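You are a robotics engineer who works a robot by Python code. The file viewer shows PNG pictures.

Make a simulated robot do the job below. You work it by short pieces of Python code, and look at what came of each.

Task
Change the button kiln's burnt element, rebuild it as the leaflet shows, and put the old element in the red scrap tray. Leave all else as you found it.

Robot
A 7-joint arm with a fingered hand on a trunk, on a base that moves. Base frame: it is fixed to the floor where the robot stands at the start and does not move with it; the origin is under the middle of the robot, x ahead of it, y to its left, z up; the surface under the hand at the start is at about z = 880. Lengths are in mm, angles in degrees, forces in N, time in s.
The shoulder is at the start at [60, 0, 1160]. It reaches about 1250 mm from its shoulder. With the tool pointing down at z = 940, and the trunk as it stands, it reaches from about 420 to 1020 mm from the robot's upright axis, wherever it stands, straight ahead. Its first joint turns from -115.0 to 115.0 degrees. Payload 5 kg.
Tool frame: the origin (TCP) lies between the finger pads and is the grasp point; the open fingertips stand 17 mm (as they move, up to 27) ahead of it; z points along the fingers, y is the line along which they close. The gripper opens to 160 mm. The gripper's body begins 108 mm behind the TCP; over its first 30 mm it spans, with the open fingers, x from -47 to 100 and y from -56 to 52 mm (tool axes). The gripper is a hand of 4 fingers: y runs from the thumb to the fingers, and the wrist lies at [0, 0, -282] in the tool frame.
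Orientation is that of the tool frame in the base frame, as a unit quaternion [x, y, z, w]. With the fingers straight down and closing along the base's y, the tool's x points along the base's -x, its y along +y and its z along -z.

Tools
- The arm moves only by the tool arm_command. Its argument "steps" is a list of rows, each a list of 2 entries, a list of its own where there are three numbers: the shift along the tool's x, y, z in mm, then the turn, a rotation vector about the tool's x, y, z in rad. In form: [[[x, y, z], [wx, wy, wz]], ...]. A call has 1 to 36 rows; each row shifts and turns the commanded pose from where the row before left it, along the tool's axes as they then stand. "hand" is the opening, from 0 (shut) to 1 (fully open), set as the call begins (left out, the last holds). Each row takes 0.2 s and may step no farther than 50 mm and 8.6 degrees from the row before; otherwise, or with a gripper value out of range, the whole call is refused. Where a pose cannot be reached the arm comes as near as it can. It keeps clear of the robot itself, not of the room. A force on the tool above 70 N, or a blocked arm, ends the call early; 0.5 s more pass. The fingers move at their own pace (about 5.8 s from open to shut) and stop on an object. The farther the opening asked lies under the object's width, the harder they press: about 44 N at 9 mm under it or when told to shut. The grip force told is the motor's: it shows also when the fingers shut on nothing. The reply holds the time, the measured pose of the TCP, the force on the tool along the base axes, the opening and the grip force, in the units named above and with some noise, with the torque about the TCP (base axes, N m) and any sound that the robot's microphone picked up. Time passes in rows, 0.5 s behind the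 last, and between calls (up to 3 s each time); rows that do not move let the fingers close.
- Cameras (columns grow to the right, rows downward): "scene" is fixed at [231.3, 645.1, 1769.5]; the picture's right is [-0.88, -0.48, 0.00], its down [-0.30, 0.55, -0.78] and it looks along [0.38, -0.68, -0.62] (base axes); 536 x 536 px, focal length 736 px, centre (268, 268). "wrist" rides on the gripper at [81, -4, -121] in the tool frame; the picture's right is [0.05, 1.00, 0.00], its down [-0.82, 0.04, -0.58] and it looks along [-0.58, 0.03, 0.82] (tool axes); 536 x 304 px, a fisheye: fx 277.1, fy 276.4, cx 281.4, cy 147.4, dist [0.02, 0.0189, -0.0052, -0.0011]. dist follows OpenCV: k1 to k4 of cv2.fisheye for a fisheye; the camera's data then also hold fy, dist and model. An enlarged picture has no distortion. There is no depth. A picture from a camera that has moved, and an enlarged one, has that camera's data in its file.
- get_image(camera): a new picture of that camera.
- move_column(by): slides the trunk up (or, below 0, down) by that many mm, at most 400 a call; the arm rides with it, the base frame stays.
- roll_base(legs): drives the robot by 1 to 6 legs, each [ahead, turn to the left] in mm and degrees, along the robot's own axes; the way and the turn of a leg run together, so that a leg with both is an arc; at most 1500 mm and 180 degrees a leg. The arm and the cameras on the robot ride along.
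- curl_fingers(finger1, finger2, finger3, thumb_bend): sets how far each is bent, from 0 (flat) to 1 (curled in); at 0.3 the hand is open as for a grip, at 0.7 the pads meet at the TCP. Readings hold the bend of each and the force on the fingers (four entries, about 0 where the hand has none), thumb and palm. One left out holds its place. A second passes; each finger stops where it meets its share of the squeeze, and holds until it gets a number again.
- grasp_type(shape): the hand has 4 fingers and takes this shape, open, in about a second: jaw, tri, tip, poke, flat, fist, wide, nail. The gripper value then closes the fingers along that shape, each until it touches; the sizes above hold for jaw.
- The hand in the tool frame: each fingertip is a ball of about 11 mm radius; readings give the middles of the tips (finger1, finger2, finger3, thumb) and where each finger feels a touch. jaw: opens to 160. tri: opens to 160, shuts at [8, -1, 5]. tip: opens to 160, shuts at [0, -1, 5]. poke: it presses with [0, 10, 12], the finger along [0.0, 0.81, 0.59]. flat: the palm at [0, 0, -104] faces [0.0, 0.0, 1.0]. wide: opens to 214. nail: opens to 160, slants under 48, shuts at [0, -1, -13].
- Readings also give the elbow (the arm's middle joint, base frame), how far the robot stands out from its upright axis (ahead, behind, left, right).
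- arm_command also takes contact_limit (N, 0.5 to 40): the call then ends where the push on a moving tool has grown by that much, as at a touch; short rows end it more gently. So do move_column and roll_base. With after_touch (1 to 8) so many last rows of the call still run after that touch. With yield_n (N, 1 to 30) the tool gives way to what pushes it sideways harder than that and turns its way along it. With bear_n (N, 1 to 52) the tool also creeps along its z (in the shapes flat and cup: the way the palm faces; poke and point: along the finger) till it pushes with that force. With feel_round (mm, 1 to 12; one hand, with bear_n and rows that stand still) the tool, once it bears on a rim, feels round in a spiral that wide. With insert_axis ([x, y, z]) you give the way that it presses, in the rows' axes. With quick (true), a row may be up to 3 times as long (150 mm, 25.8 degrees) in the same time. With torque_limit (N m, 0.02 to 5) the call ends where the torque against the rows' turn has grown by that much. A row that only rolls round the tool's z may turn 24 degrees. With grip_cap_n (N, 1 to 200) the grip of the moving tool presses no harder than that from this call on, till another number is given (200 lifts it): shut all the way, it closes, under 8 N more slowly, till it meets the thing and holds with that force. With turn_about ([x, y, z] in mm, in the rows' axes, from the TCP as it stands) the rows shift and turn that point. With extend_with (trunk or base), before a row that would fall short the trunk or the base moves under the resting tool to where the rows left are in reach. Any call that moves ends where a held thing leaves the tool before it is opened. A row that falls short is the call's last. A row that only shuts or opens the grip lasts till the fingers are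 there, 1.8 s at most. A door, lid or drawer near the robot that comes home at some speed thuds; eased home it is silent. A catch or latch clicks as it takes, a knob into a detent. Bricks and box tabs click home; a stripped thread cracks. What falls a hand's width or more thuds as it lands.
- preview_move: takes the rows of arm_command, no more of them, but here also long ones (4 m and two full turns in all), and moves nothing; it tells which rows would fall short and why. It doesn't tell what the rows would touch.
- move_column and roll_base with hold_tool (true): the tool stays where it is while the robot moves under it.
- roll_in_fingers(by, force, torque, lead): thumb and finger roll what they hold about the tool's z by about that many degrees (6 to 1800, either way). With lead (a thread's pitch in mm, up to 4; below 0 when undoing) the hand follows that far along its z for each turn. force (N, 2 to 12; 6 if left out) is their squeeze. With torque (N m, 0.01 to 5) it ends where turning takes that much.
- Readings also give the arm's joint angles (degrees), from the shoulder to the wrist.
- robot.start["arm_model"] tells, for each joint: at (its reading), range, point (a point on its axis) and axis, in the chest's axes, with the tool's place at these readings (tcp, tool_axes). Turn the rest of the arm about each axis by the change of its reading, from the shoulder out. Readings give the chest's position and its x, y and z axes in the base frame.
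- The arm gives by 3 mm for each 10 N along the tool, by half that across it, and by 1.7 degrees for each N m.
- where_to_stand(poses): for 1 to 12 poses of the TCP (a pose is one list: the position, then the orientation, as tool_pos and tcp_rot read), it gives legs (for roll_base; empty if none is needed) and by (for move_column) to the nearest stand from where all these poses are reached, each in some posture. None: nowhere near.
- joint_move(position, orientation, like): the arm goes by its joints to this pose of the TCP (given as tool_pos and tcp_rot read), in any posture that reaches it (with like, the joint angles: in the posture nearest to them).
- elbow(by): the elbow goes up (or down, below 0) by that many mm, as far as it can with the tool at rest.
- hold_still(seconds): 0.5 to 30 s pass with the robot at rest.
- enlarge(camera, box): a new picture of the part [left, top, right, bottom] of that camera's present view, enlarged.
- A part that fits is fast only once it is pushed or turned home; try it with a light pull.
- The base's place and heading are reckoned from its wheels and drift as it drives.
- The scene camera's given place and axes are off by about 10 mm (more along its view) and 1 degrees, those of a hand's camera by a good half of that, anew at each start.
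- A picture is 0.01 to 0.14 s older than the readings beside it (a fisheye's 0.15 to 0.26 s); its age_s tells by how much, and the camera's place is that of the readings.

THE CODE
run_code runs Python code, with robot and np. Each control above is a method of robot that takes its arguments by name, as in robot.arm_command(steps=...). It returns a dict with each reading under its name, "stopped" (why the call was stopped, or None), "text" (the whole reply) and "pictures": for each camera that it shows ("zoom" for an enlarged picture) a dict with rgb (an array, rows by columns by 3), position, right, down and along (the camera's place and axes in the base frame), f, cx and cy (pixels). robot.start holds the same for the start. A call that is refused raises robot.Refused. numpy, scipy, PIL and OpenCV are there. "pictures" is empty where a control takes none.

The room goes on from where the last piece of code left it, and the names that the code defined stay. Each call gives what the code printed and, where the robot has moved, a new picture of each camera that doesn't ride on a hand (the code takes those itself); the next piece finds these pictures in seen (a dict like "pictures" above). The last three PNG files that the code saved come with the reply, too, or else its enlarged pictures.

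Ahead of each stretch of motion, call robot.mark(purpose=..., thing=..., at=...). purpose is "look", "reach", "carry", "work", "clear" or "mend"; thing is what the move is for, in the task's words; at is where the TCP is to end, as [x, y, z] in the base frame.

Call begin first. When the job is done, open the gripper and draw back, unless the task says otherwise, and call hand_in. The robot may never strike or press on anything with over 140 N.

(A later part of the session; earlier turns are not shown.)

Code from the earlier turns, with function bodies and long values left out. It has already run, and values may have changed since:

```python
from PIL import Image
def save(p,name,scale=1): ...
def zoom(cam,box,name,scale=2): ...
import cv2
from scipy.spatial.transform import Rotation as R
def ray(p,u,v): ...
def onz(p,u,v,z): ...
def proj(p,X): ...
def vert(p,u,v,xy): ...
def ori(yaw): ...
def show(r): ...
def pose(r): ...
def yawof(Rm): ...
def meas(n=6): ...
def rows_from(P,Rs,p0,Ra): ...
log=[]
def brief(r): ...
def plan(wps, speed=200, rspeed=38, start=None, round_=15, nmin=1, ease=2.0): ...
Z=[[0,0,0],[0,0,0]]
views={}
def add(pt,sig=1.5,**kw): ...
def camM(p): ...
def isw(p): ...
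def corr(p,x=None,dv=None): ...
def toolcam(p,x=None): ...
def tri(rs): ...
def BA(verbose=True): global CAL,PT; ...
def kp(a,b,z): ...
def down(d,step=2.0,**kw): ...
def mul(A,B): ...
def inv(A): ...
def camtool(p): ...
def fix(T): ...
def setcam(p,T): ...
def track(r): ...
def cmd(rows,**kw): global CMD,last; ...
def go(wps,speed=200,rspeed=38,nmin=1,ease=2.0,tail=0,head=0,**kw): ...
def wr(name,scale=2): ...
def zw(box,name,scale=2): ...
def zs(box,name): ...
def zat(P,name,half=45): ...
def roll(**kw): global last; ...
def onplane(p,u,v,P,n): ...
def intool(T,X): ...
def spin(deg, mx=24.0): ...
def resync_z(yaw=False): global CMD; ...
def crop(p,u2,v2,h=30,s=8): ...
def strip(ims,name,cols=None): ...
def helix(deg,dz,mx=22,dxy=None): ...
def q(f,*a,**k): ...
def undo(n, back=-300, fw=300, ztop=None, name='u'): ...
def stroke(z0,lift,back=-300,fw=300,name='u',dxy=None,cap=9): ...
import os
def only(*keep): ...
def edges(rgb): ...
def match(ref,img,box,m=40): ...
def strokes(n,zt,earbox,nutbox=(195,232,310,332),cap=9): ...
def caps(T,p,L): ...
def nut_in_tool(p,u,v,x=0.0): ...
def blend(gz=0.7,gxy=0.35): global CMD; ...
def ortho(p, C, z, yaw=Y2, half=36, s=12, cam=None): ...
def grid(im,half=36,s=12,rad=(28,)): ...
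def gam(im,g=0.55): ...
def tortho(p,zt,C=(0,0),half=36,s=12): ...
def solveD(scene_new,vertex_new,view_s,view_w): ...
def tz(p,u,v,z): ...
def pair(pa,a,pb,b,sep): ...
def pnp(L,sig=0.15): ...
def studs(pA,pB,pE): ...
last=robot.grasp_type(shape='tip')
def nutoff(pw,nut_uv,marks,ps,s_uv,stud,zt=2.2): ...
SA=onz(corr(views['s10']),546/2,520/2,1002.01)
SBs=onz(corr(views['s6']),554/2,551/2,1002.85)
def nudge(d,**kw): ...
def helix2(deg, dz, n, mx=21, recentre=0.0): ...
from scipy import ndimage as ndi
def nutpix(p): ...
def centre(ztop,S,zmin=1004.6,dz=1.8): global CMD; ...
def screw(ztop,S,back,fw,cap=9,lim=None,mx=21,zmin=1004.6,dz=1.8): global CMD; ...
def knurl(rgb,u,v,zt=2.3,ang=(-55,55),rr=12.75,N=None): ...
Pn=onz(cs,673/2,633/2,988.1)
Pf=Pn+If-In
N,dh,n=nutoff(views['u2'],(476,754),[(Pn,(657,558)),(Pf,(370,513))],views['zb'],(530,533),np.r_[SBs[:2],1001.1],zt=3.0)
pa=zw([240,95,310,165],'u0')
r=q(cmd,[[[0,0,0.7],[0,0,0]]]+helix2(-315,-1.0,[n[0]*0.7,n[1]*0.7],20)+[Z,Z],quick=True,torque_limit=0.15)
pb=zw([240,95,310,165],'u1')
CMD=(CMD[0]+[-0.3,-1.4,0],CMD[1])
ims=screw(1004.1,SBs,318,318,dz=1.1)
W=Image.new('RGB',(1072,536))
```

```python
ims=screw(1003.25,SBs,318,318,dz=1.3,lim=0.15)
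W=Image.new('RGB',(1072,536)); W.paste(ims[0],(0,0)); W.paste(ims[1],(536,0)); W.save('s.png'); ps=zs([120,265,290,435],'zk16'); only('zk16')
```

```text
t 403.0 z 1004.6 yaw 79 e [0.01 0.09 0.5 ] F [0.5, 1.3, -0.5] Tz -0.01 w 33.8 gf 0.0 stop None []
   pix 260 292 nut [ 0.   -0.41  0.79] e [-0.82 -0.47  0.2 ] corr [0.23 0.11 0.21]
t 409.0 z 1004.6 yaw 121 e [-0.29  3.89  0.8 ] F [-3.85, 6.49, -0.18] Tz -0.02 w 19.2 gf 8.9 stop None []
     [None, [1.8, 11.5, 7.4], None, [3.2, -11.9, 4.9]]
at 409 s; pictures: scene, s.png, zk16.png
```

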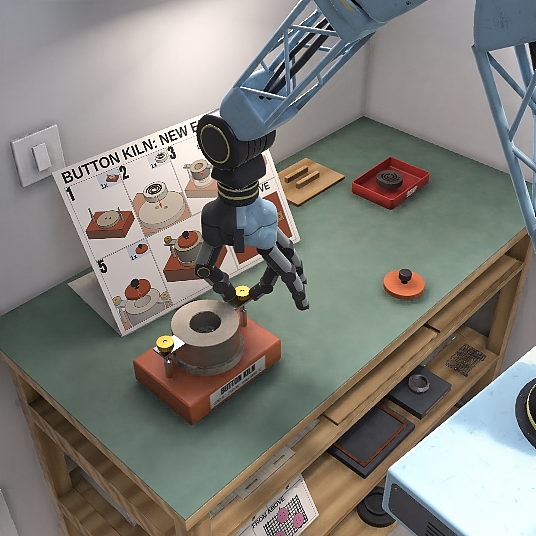

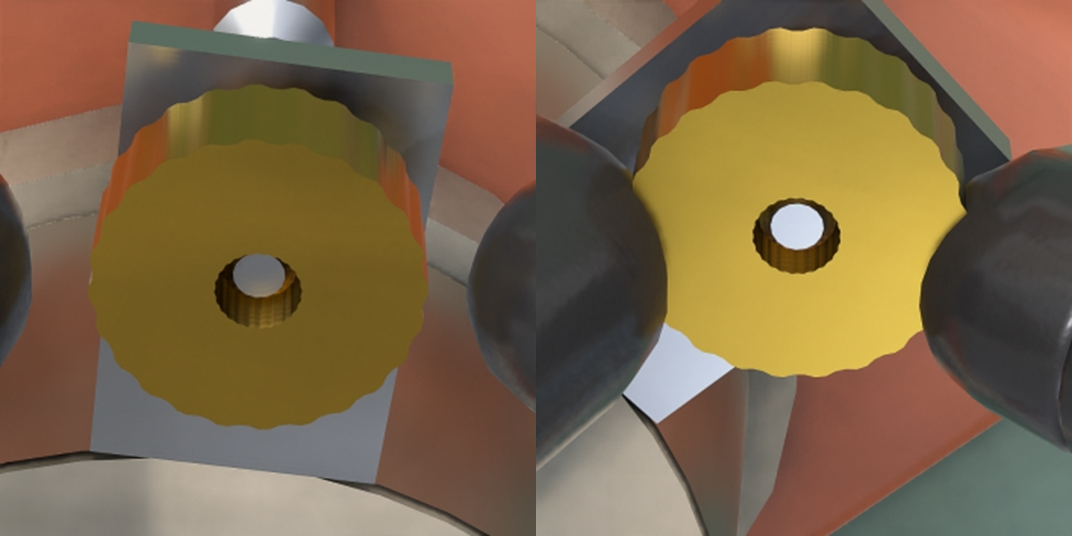

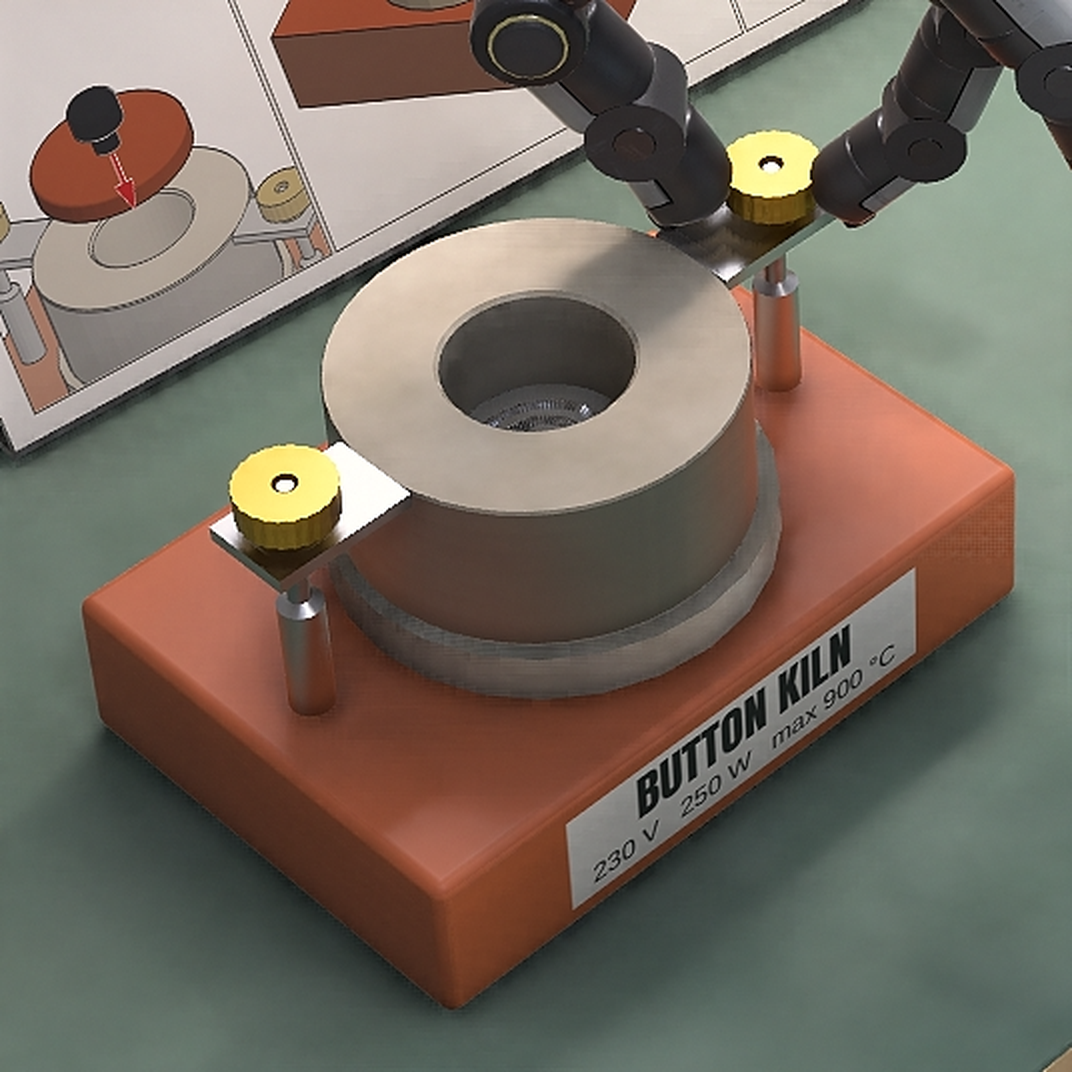

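```python
c15=corr(views['zk15']); c16=corr(views['zk16'])
print('A',onz(c15,289.5/2,483/2,1002),onz(c16,285/2,483.5/2,1002),SA)
print('B',onz(c15,779/2,158/2,1004.9),onz(c16,770.5/2,164/2,1002.4),SBs)
for nm,box in dict(postB=[375,165,410,205],postA=[138,320,175,365],cornerR=[480,225,520,310],cornerF=[200,430,250,512]).items():
    print(nm,match(views['zk15']['rgb'],views['zk16']['rgb'],box))
```

```text
A [ 752.55   43.5  1002.  ] [ 753.38   44.15 1002.  ] [752.54  43.71   0.  ]
B [ 709.68 -109.53 1004.9 ] [ 711.95 -108.99 1002.4 ] [ 709.49 -108.99    0.  ]
postB (array([-4.75, -1.46]), np.float32(0.8576592))
postA (array([-1.98, -0.11]), np.float32(0.9146562))
cornerR (array([-3.35, -2.05]), np.float32(0.9479592))
cornerF (array([-1.04, -0.62]), np.float32(0.9656112))
at 409 s; pictures: none, as the robot has not moved
```

```python
SBs=np.array([711.9,-108.8,0]); SA=np.array([753.4,44.3,0])
r=q(cmd,[Z,Z]+helix(275,1004.4-CMD[0][2],24,SBs[:2]-CMD[0][:2]),hand=0.21,quick=True)
pw=zw([205,30,355,180],'u2'); pa=zw([240,95,310,165],'u0'); ps=zat(np.r_[SBs[:2],1003],'zb'); only('u2','zb')
print(CMD[0],last['tool_pos'],last['fingertips'])
```

```text
t 414.5 z 1004.4 yaw 36 e [1.3 1.  0.6] F [0.0, -0.6, 1.1] Tz 0.0 w 33.6 gf 0.0 stop None []
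[ 711.9 -108.8 1004.4] [713.2, -107.8, 1005.0] [[30.2, 122.2, -12.3], [0.3, 27.2, 4.8], [-30.0, 124.9, -15.2], [-0.1, -29.9, 4.1]]
at 415 s; pictures: scene, u2.png, zb.png
```

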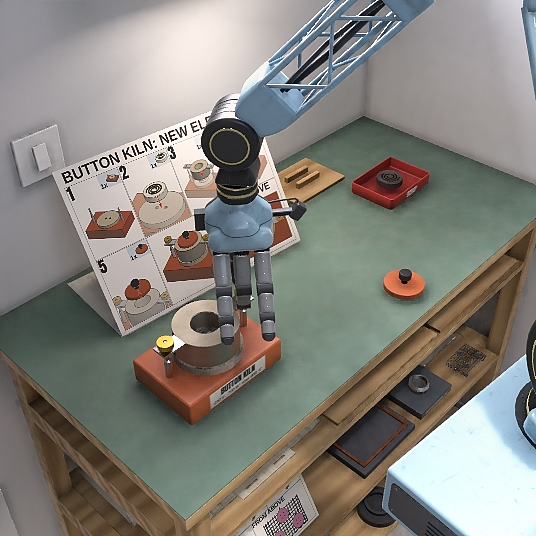

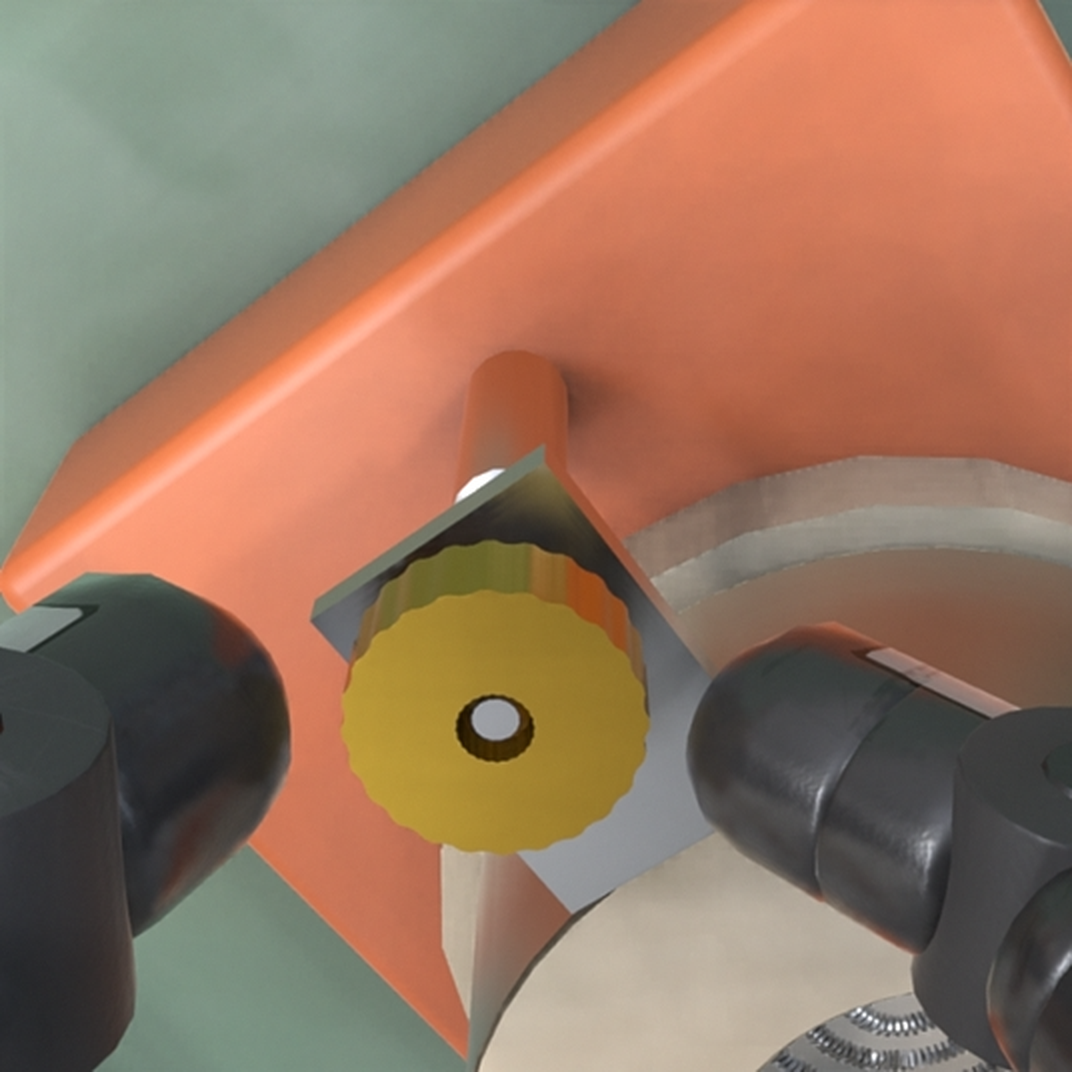

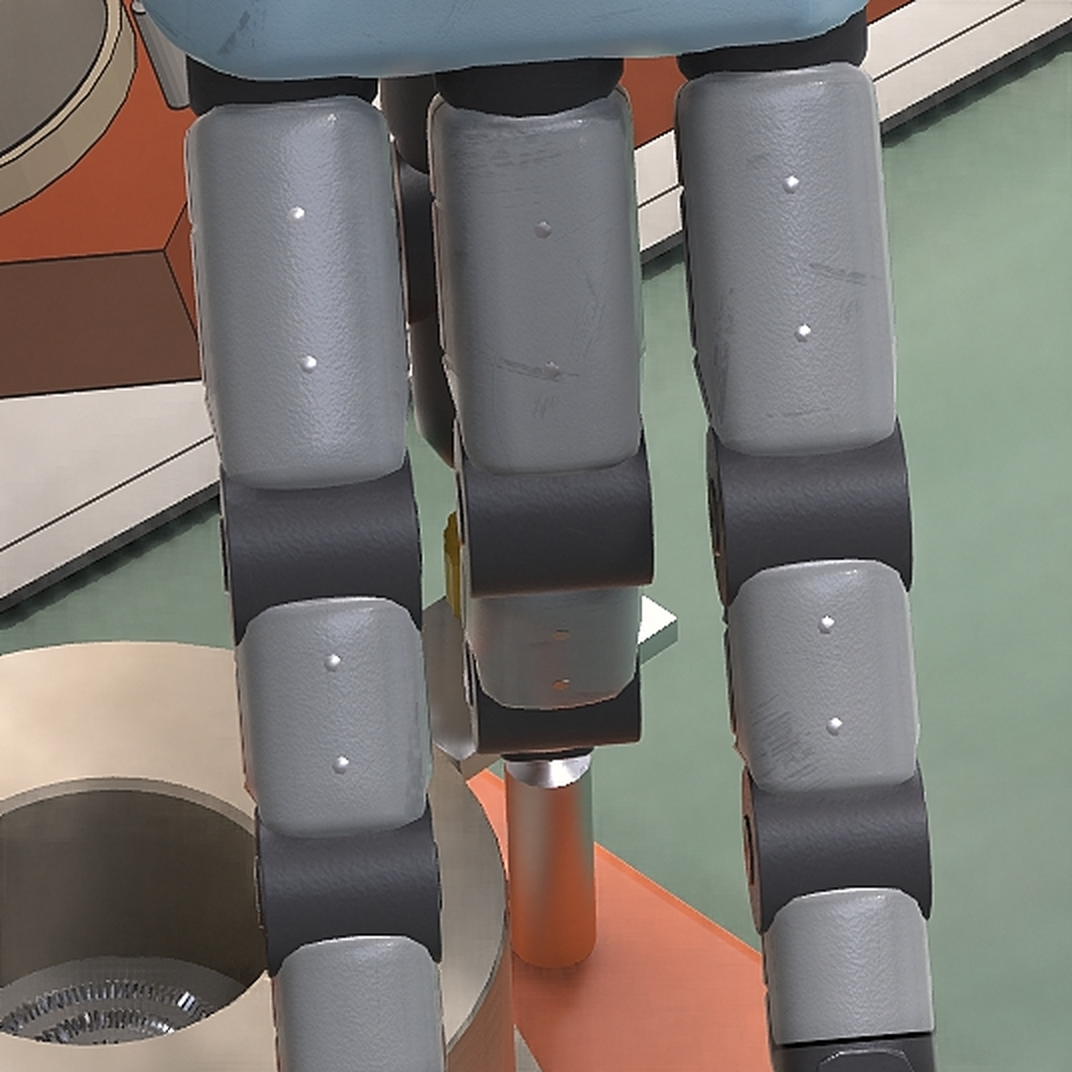

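```python
for z in (1.5,2,2.6,3.2): print(z,tz(views['u2'],495,728,z))
cs=corr(views['zb'])
print('stud',2*proj(cs,np.r_[SBs[:2],1002.4]),2*proj(cs,np.r_[SBs[:2],962]))
for P in ([0,27,5],[0,45,-3],[0,50,-8],[0,70,-35],[0,55,-100],[30,95,-50],[-30,95,-50]):
    print(P,2*proj(cs,CMD[0]+CMD[1].apply(P)))
print(camtool(dict(views['u2'],position=views['u2']['rawpos']))[0])
Image.fromarray(views['u0']['rgb']).resize((1072,1072),Image.LANCZOS).save('s.png'); only()
```

```text
1.5 [ 1.76 -0.65  1.5 ]
2 [ 1.46 -0.65  2.  ]
2.6 [ 1.09 -0.64  2.6 ]
3.2 [ 0.73 -0.64  3.2 ]
stud [[538.23 536.57]] [[547.51 761.42]]
[0, 27, 5] [[558.04 685.58]]
[0, 45, -3] [[569.38 730.32]]
[0, 50, -8] [[571.97 726.9 ]]
[0, 70, -35] [[581.08 670.92]]
[0, 55, -100] [[554.01 189.12]]
[30, 95, -50] [[841.82 691.27]]
[-30, 95, -50] [[351.95 734.12]]
[ 712.08 -107.65 1005.5 ]
at 415 s; pictures: s.png
```

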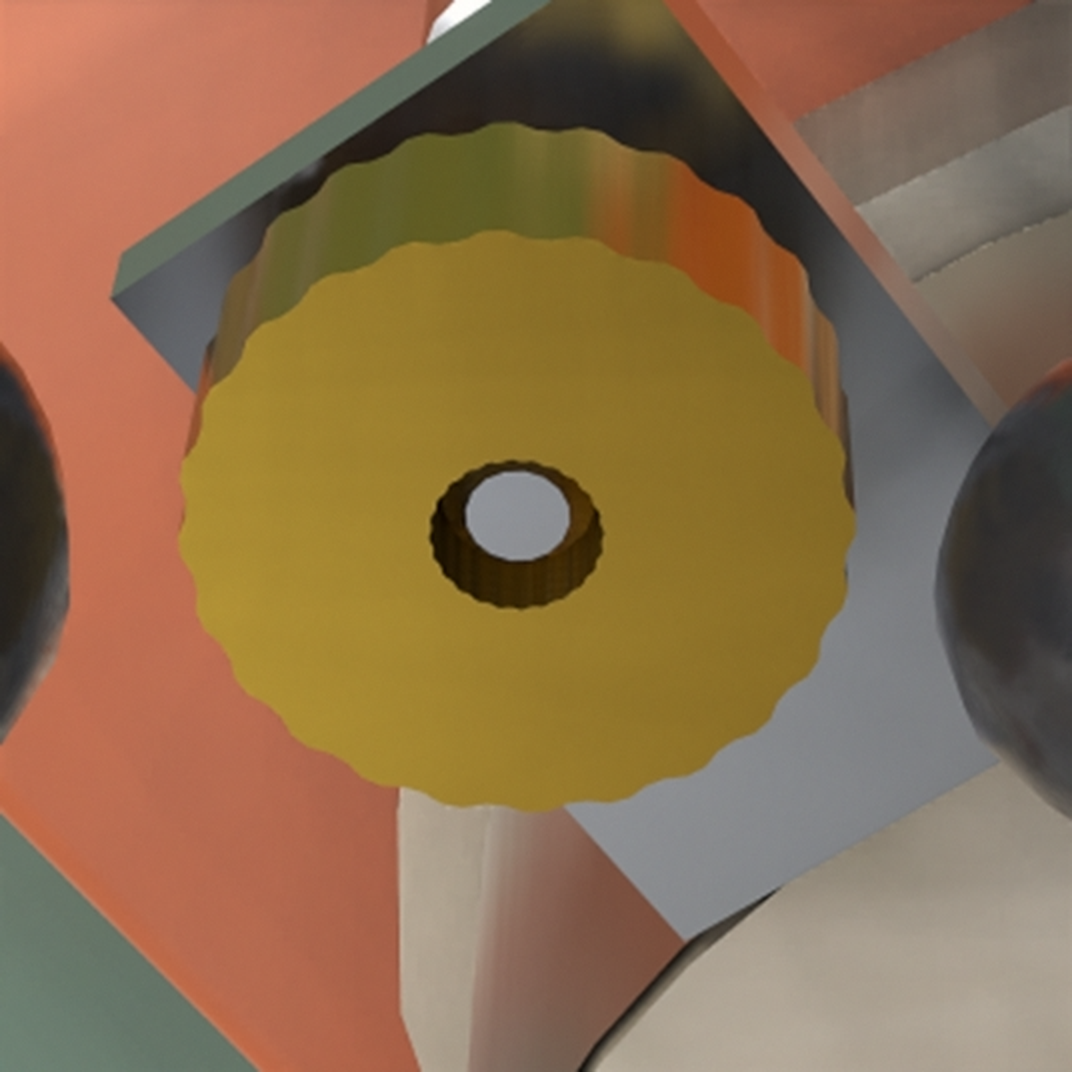

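```python
r=q(cmd,[[[1.5,-0.3,0],[0,0,0]],Z,Z,Z]+helix(-262,0,15)+[Z,Z],hand=0.1,grip_cap_n=12,quick=True,torque_limit=0.12)
print(r.get('touch'),r['tool_pos'],yawof(R.from_quat(r['tcp_rot'])))
pb=zw([240,95,310,165],'u1'); ps=zs([120,265,290,435],'zk17'); os.remove('s.png'); only('u1','zk17')
```

```text
t 420.1 z 1005.2 yaw 134 e [0.04 0.92 0.37] F [-1.29, -2.25, 0.92] Tz 0.14 w 21.9 gf 12.1 stop stopped in row 25: the torque grew by the amount asked; the commanded pose is now the measured one []
[None, [-0.7, 13.1, 6.7], None, [0.6, -12.5, 6.0]] [710.9, -109.0, 1005.6] [133.59   0.11  -0.05]
at 420 s; pictures: scene, u1.png, zk17.png
```

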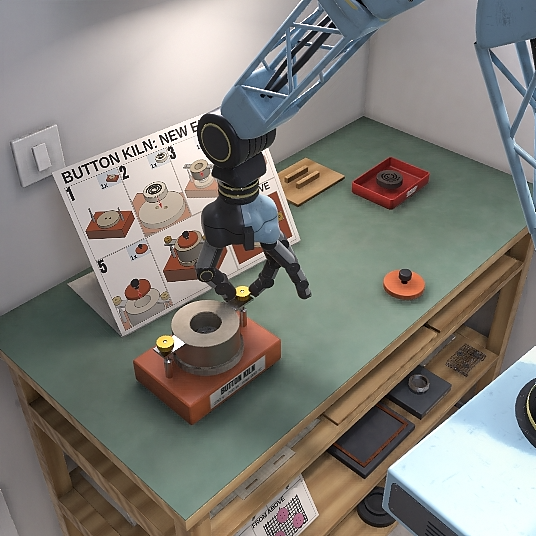

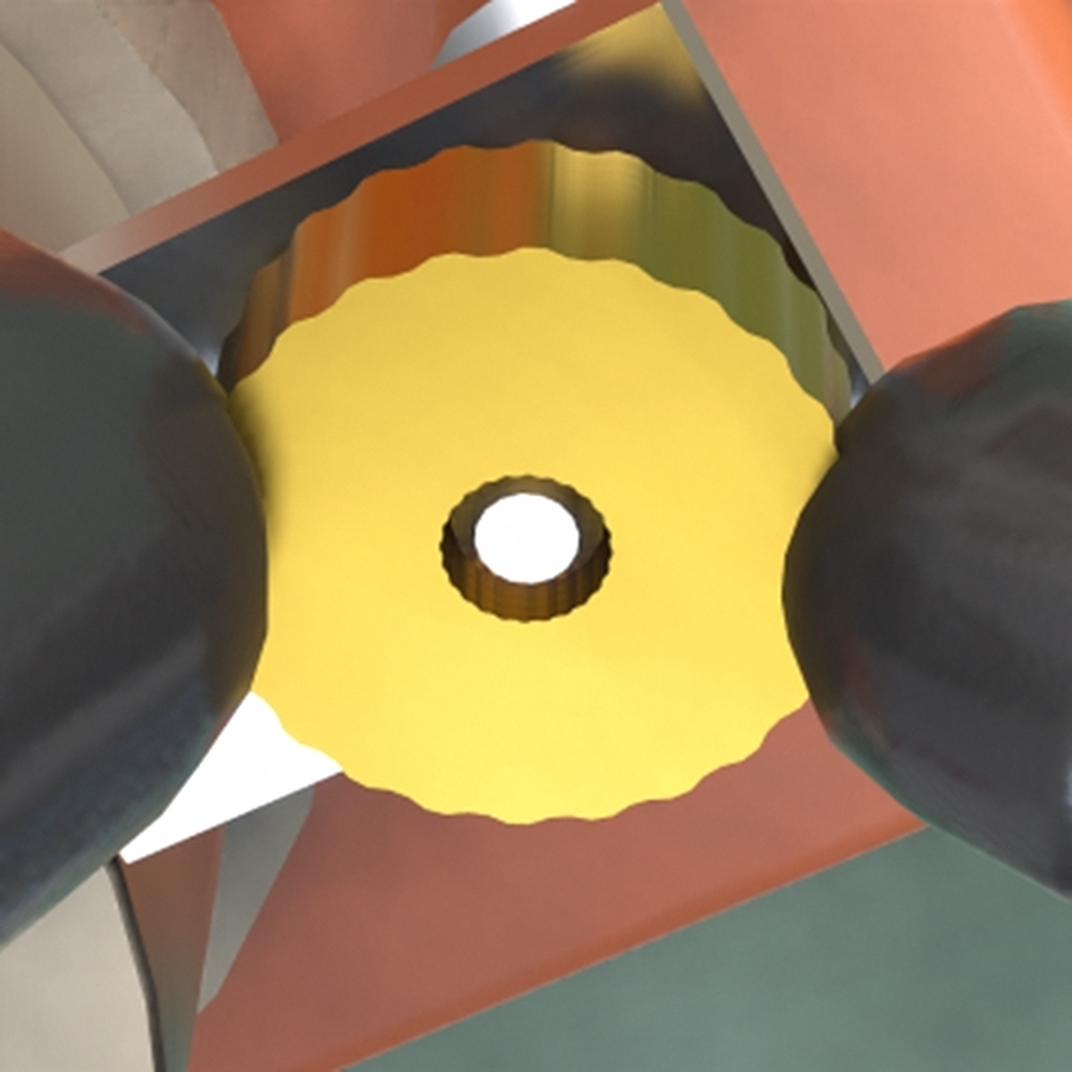

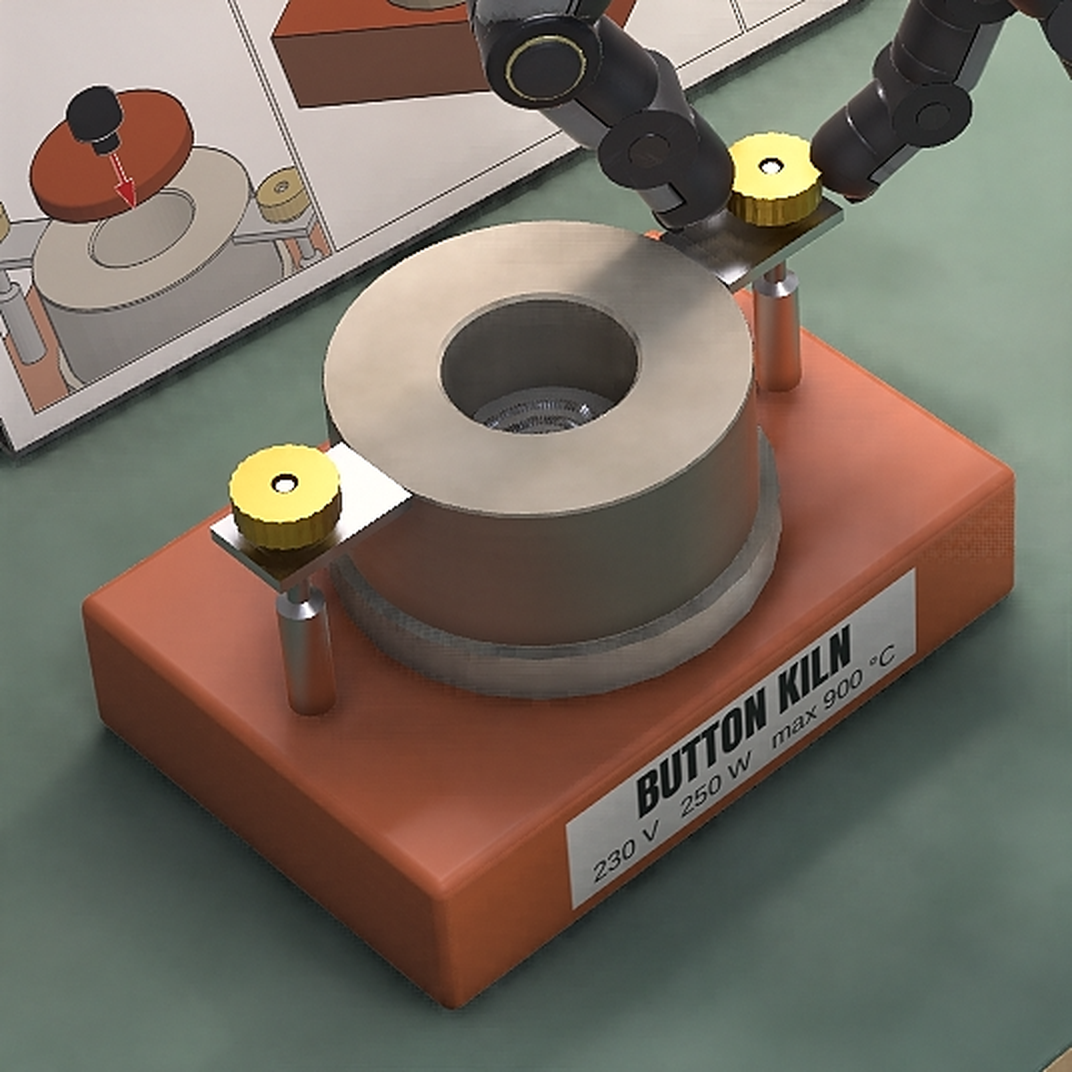

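```python
for r_ in log:
    if r_['t']<140: print(r_['t'],r_['tool_pos'],'yaw %.0f'%yawof(R.from_quat(r_['tcp_rot']))[0],'T',r_['wrist_torque'][2],'w',r_['grip_width'],'gf',r_['grasp_force'],(r_['stopped'] or '')[:80],[l for l in r_['text'].split('\n') if 'roll' in l or 'sound' in l])
print(last['text'])
```

```text
8.3 [723.6, -56.5, 1125.4] yaw -105 T 0.01 w 79.7 gf 0.0  []
10.4 [733.9, -32.8, 1020.4] yaw -104 T 0.0 w 43.8 gf 0.1  []
13.2 [733.8, -32.6, 1020.0] yaw -104 T 0.0 w 19.7 gf 15.3  []
16.8 [525.2, -376.2, 933.4] yaw -105 T 0.0 w 19.7 gf 15.2  []
19.1 [525.8, -378.1, 919.1] yaw -105 T -0.02 w 19.7 gf 15.1 stopped in row 9: the force on the tool changed by as much as was asked; the com []
24.1 [713.4, -109.0, 1003.2] yaw -104 T -0.02 w 44.1 gf 0.0  []
77.0 [697.3, -109.8, 1006.0] yaw 99 T -0.02 w 59.0 gf 0.1  ['fingers rolled: -360.0']
81.4 [710.0, -108.6, 1007.6] yaw 135 T 0.01 w 43.5 gf 0.1  []
83.1 [710.4, -108.8, 1007.2] yaw 135 T -0.01 w 23.5 gf 7.7  []
87.0 [708.9, -107.6, 1008.6] yaw 45 T -0.06 w 22.3 gf 8.5  []
91.6 [708.8, -107.5, 1008.6] yaw 115 T -0.03 w 33.4 gf 0.0  []
96.5 [708.6, -108.9, 1011.3] yaw 55 T 0.01 w 21.9 gf 4.4  []
101.4 [710.3, -108.9, 1006.4] yaw 115 T 0.0 w 33.8 gf 0.1  []
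106.2 [708.6, -108.9, 1008.0] yaw 55 T -0.06 w 20.5 gf 9.2  []
110.9 [711.3, -108.6, 1008.0] yaw 115 T -0.02 w 32.3 gf 0.1  []
115.5 [709.8, -108.7, 1008.9] yaw 55 T -0.03 w 21.4 gf 8.4  []
120.4 [710.0, -108.9, 1006.2] yaw 114 T 0.0 w 33.7 gf 0.1  []
125.2 [709.3, -108.3, 1007.3] yaw 55 T 0.01 w 22.5 gf 9.1  []
126.2 [709.7, -107.7, 1021.3] yaw 55 T 0.0 w 22.5 gf 9.2  []
129.1 [549.1, -245.1, 908.3] yaw 55 T -0.01 w 22.5 gf 8.0  []
131.5 [550.0, -243.8, 897.9] yaw 55 T 0.0 w 22.8 gf 8.9 stopped in row 9: the force on the tool changed by as much as was asked; the com []
133.7 [550.1, -243.4, 899.5] yaw 55 T 0.03 w 38.0 gf 0.1  []
139.0 [752.6, 45.6, 1005.2] yaw 115 T -0.02 w 41.0 gf 0.0  []
t: 420.1
tool_pos: [710.9, -109.0, 1005.6]
tcp_rot: [0.919, -0.394, 0.001, 0.0]
contact_force: [-0.6, -0.6, 0.1]
mean force: [-1.29, -2.25, 0.92]
wrist_torque: [0.05, -0.02, 0.14]
grip_width: 21.9
grasp_force: 12.1
shape: tip
bend: [0.27, 0.65, 0.27, 0.65]
finger forces: [0.0, 11.5, 0.0, 0.0, 10.5, 0.0]
fingertips: [[29.8, 95.1, 4.9], [0.7, 21.7, 6.2], [-29.9, 94.6, 5.4], [0.0, -22.5, 3.3]]
touch: [-, [-0.7, 13.1, 6.7], -, [0.6, -12.5, 6.0]]
joint angles: [-21.5, 19.4, -10.2, 121.5, 5.4, 39.3, 124.4]
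elbow: [393.9, -44.9, 1618.1]
joints allow a turn about the tool's z of: [100.0, -360.0]
trunk travel left (down, up): [-515.0, 475.0]
robot x, y, heading: [129.0, -21.1, -20.0]
stands out: [679.0, 310.0, 350.0, 350.0]
chest position: [129.5, -22.1, 1159.7]
chest axes: [[0.9404, -0.3399, 0.0], [0.3399, 0.9404, 0.0], [0.0, 0.0, 1.0]]
stopped in row 25: the torque grew by the amount asked; the commanded pose is now the measured one
at 420 s; pictures: none, as the robot has not moved
```

```python
r=q(cmd,[[[0,0,0],[0,0,float(np.radians(3))]]]*7+[Z],torque_limit=0.07)
print(r.get('touch'),r['tool_pos'],yawof(R.from_quat(r['tcp_rot'])),r['fingertips'])
pa=views['u1']; pb=zw([240,95,310,165],'u1'); ps=zs([120,265,290,435],'zk18')
W=Image.new('RGB',(1072,536)); W.paste(Image.fromarray(pa['rgb']),(0,0)); W.paste(Image.fromarray(pb['rgb']),(536,0)); W.save('s.png'); only('zk18')
```

```text
t 421.7 z 1005.2 yaw 113 e [0.54 3.92 1.67] F [-1.5, 3.6, 1.2] Tz 0.08 w 21.6 gf 11.9 stop None []
[None, [1.7, 13.0, 6.3], None, [1.1, -13.4, 7.0]] [711.4, -106.0, 1006.9] [112.43  -0.19   0.13] [[29.8, 95.1, 4.9], [0.7, 21.7, 6.2], [-29.9, 94.6, 5.4], [0.0, -22.5, 3.3]]
at 422 s; pictures: scene, zk18.png, s.png
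```

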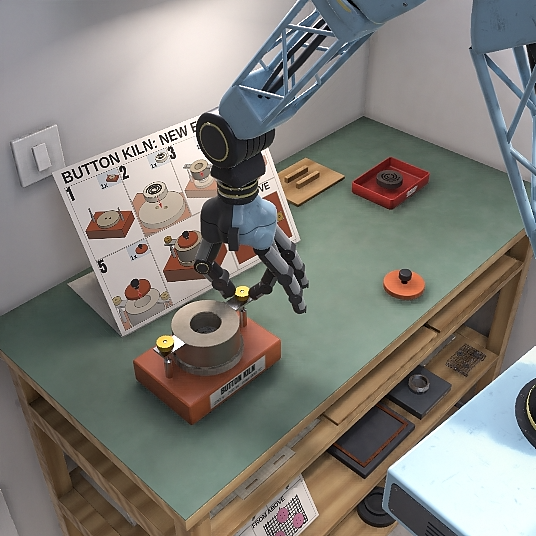

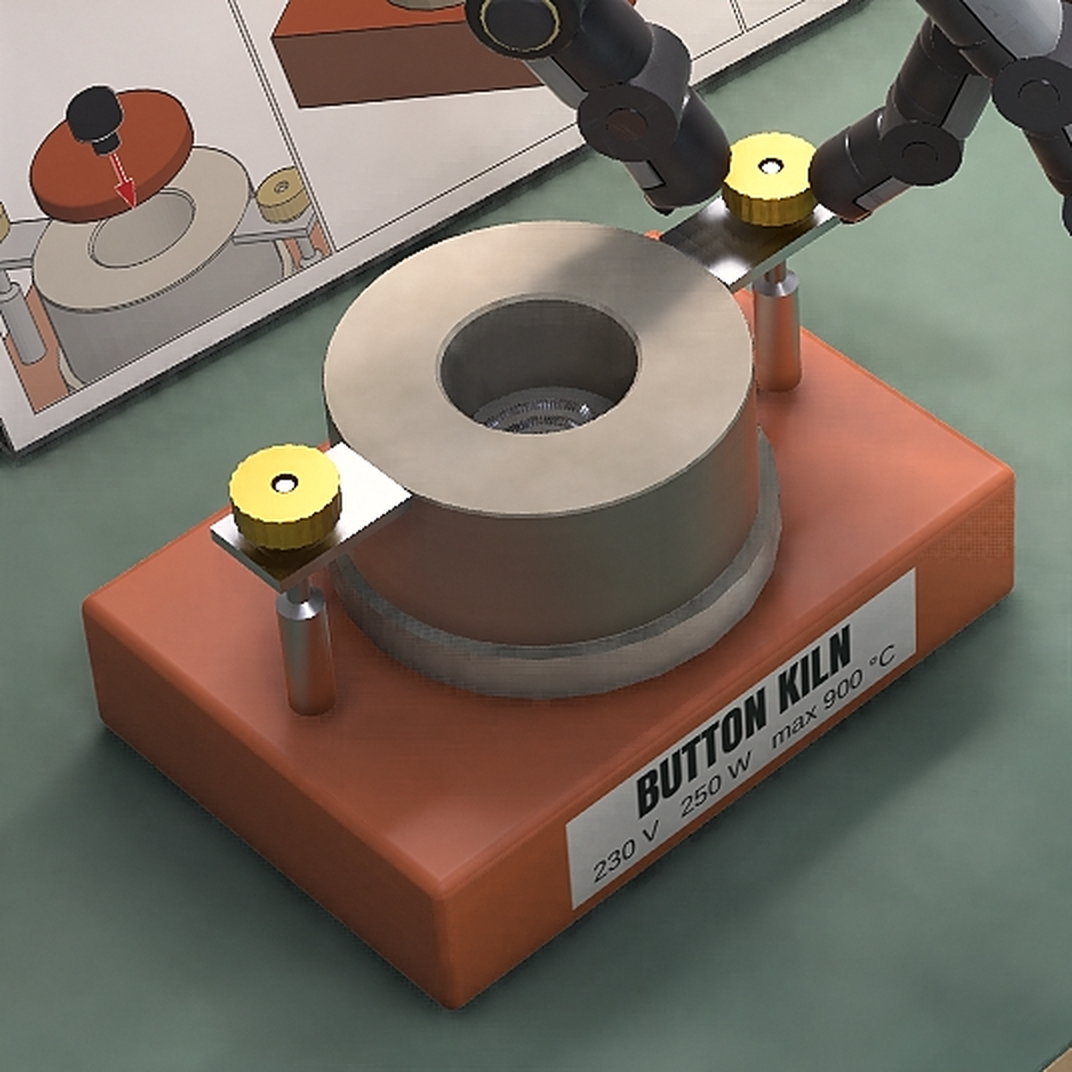

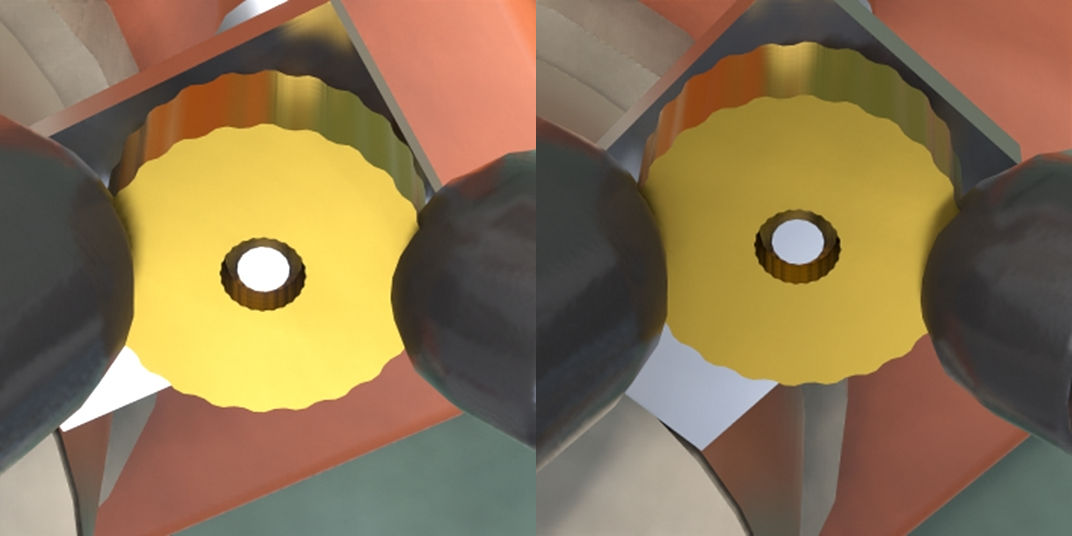

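```python
W=Image.new('RGB',(1500,1000))
for i,k in enumerate(['zk16','zk17','zk18']):
    W.paste(Image.fromarray(views[k]['rgb']).crop((355,60,415,120)).resize((500,500),Image.LANCZOS),(500*i,0))
    W.paste(Image.fromarray(views[k]['rgb']).crop((108,215,178,285)).resize((500,500),Image.LANCZOS),(500*i,500))
W.save('s.png'); only()
print(last['text'])
```

```text
t: 421.7
tool_pos: [711.4, -106.0, 1006.9]
tcp_rot: [0.831, -0.556, -0.002, 0.0]
contact_force: [-1.5, 3.6, 1.2]
wrist_torque: [0.04, -0.01, 0.08]
grip_width: 21.6
grasp_force: 11.9
shape: tip
bend: [0.27, 0.65, 0.27, 0.65]
finger forces: [0.0, 9.9, 0.0, 0.0, 10.4, 0.0]
fingertips: [[29.8, 95.1, 4.9], [0.7, 21.7, 6.2], [-29.9, 94.6, 5.4], [0.0, -22.5, 3.3]]
touch: [-, [1.7, 13.0, 6.3], -, [1.1, -13.4, 7.0]]
joint angles: [-25.8, 19.8, -15.0, 121.4, 8.0, 39.9, 143.1]
elbow: [391.8, -31.8, 1614.6]
joints allow a turn about the tool's z of: [80.0, -360.0]
trunk travel left (down, up): [-515.0, 475.0]
robot x, y, heading: [128.9, -21.1, -20.0]
stands out: [660.0, 310.0, 350.0, 350.0]
chest position: [129.4, -21.8, 1159.8]
chest axes: [[0.9405, -0.3398, 0.0001], [0.3398, 0.9405, -0.0003], [0.0, 0.0003, 1.0]]
at 422 s; pictures: s.png
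```

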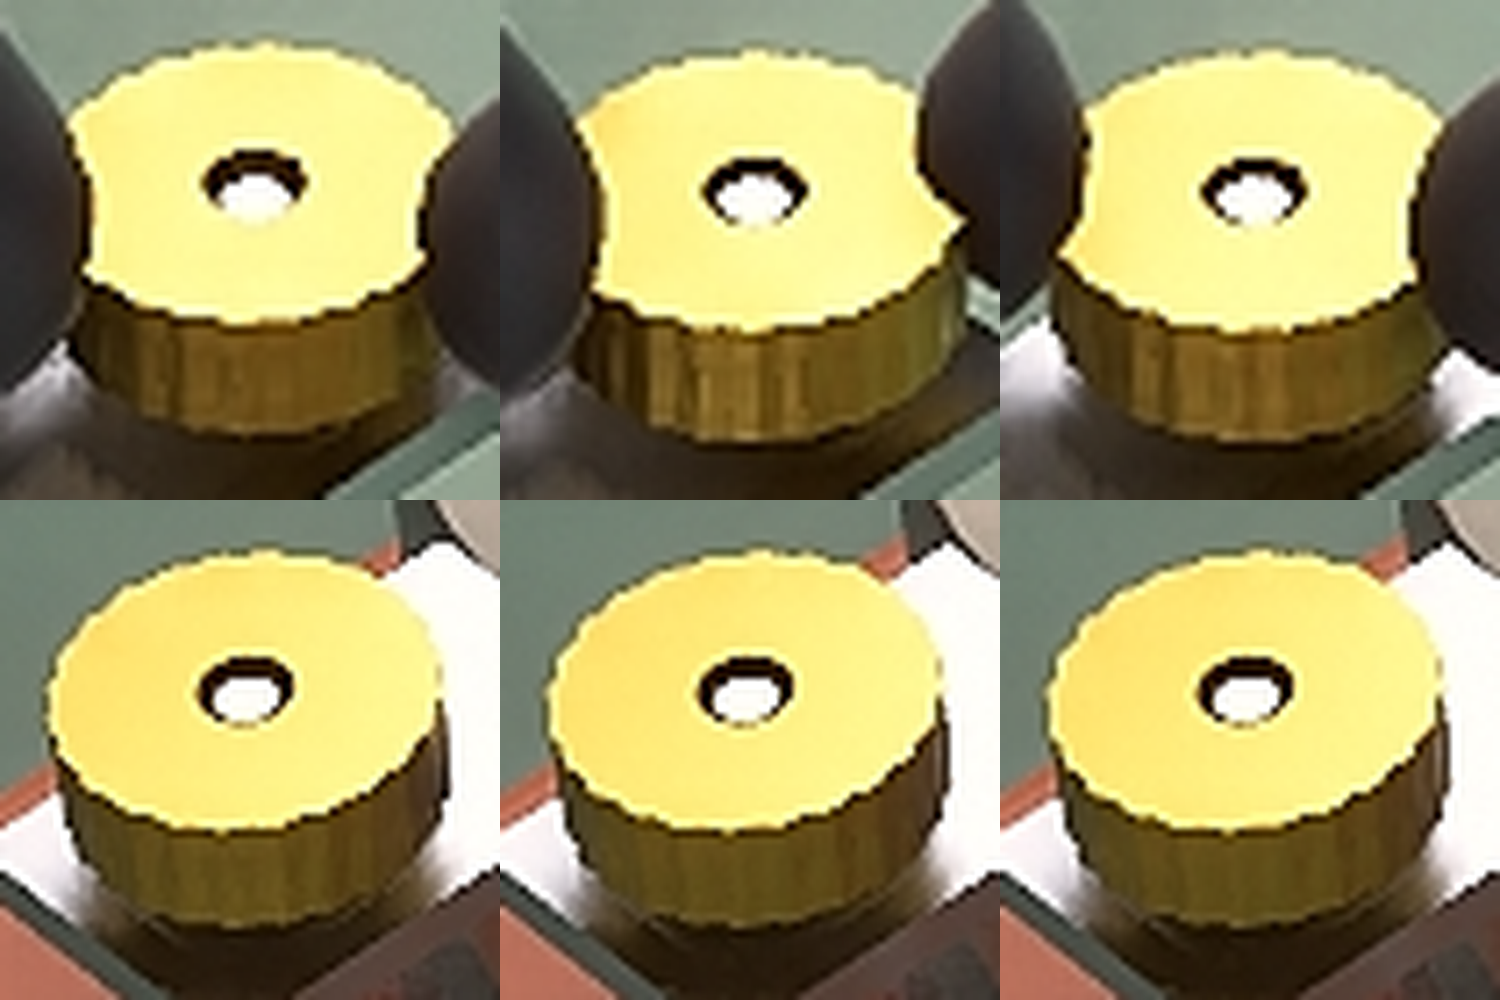

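```python
def knurl(p,u,v,z):
    c=toolcam(p); o,d=ray(c,u,v); C=o+d*(z-o[2])/d[2]
    a=np.radians(np.arange(0,360,0.5)); rr=np.linspace(11,14.5,71)
    P=(C+np.stack([np.outer(rr,np.cos(a)),np.outer(rr,np.sin(a)),0*np.outer(rr,a)],-1)).reshape(-1,3)
    uv=proj(c,P).reshape(len(rr),len(a),2).astype(np.float32)-0.5
    return cv2.remap(np.asarray(p['rgb']),uv[...,0],uv[...,1],cv2.INTER_CUBIC)
k1=knurl(pa,263.3,274.5,3.3); k2=knurl(pb,261.7,247,4.5)
W=Image.fromarray(np.vstack([k1,k2])).resize((1440,568),Image.LANCZOS); W.save('s.png'); only()
for k in (k1,k2):
    g=np.abs(np.diff(ndi.gaussian_filter(k.astype(float),(1,1,0)),axis=0)).sum(2); e=g.argmax(0).astype(float); a=np.radians(np.arange(0,360,0.5))
    out=[]
    for c0 in (0,180):
        idx=(np.arange(-90,90)+2*c0)%720; x=e[idx]; x=x-np.polyval(np.polyfit(np.arange(180),x,2),np.arange(180))
        out.append([(n_,round(abs((x*np.exp(1j*n_*a[idx])).sum())),round(np.degrees(np.angle((x*np.exp(1j*n_*a[idx])).sum()))/n_,1)) for n_ in (24,)])
    print(out)
```

```text
[[(24, 310, np.float64(-1.5))], [(24, 281, np.float64(-0.7))]]
[[(24, 307, np.float64(0.2))], [(24, 223, np.float64(0.7))]]
at 422 s; pictures: s.png
```

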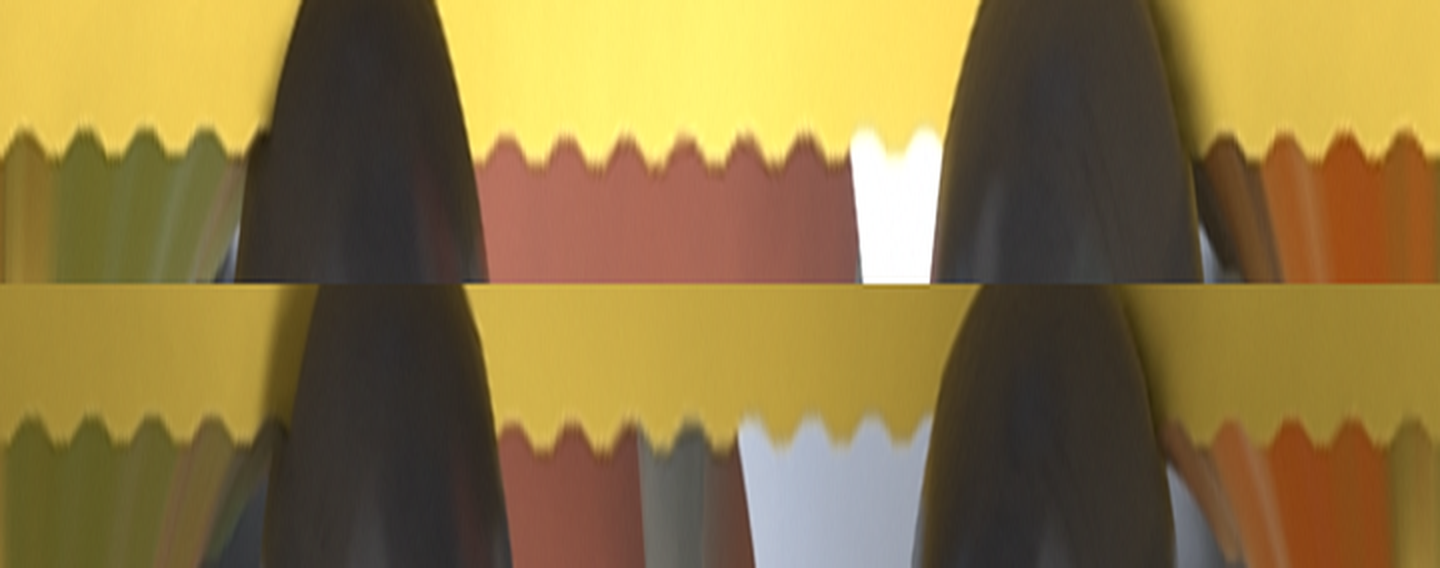

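```python
robot.mark(purpose='work',thing='brass nut (right)',at=[float(SBs[0]),float(SBs[1]),1002.0])
rows=plan([(np.r_[SBs[:2]+[-0.4,-0.6],1004.6],97),(np.r_[SBs[:2]+[-0.4,-0.6],1001.4],92)],30,38,CMD)
r=q(cmd,[Z]+rows+[Z],hand=0.21,contact_limit=8)
pa=zw([240,95,310,165],'u0'); ps=zat(np.r_[SBs[:2],1003],'zb'); os.remove('s.png'); only('u0','zb')
print(CMD[0],last['tool_pos'],camtool(dict(pa,position=pa['rawpos']))[0],last['fingertips'])
```

```text
t 425.1 z 1001.4 yaw 92 e [ 1.2  0.9 -0.4] F [0.2, 1.2, 0.4] Tz -0.01 w 33.9 gf 0.1 stop None []
[ 711.5 -109.4 1001.4] [712.7, -108.5, 1001.0] [ 710.98 -107.99 1000.  ] [[30.5, 125.3, -14.7], [-0.3, 27.7, 5.9], [-30.5, 122.0, -11.7], [-0.8, -28.8, 4.1]]
at 425 s; pictures: scene, u0.png, zb.png
```

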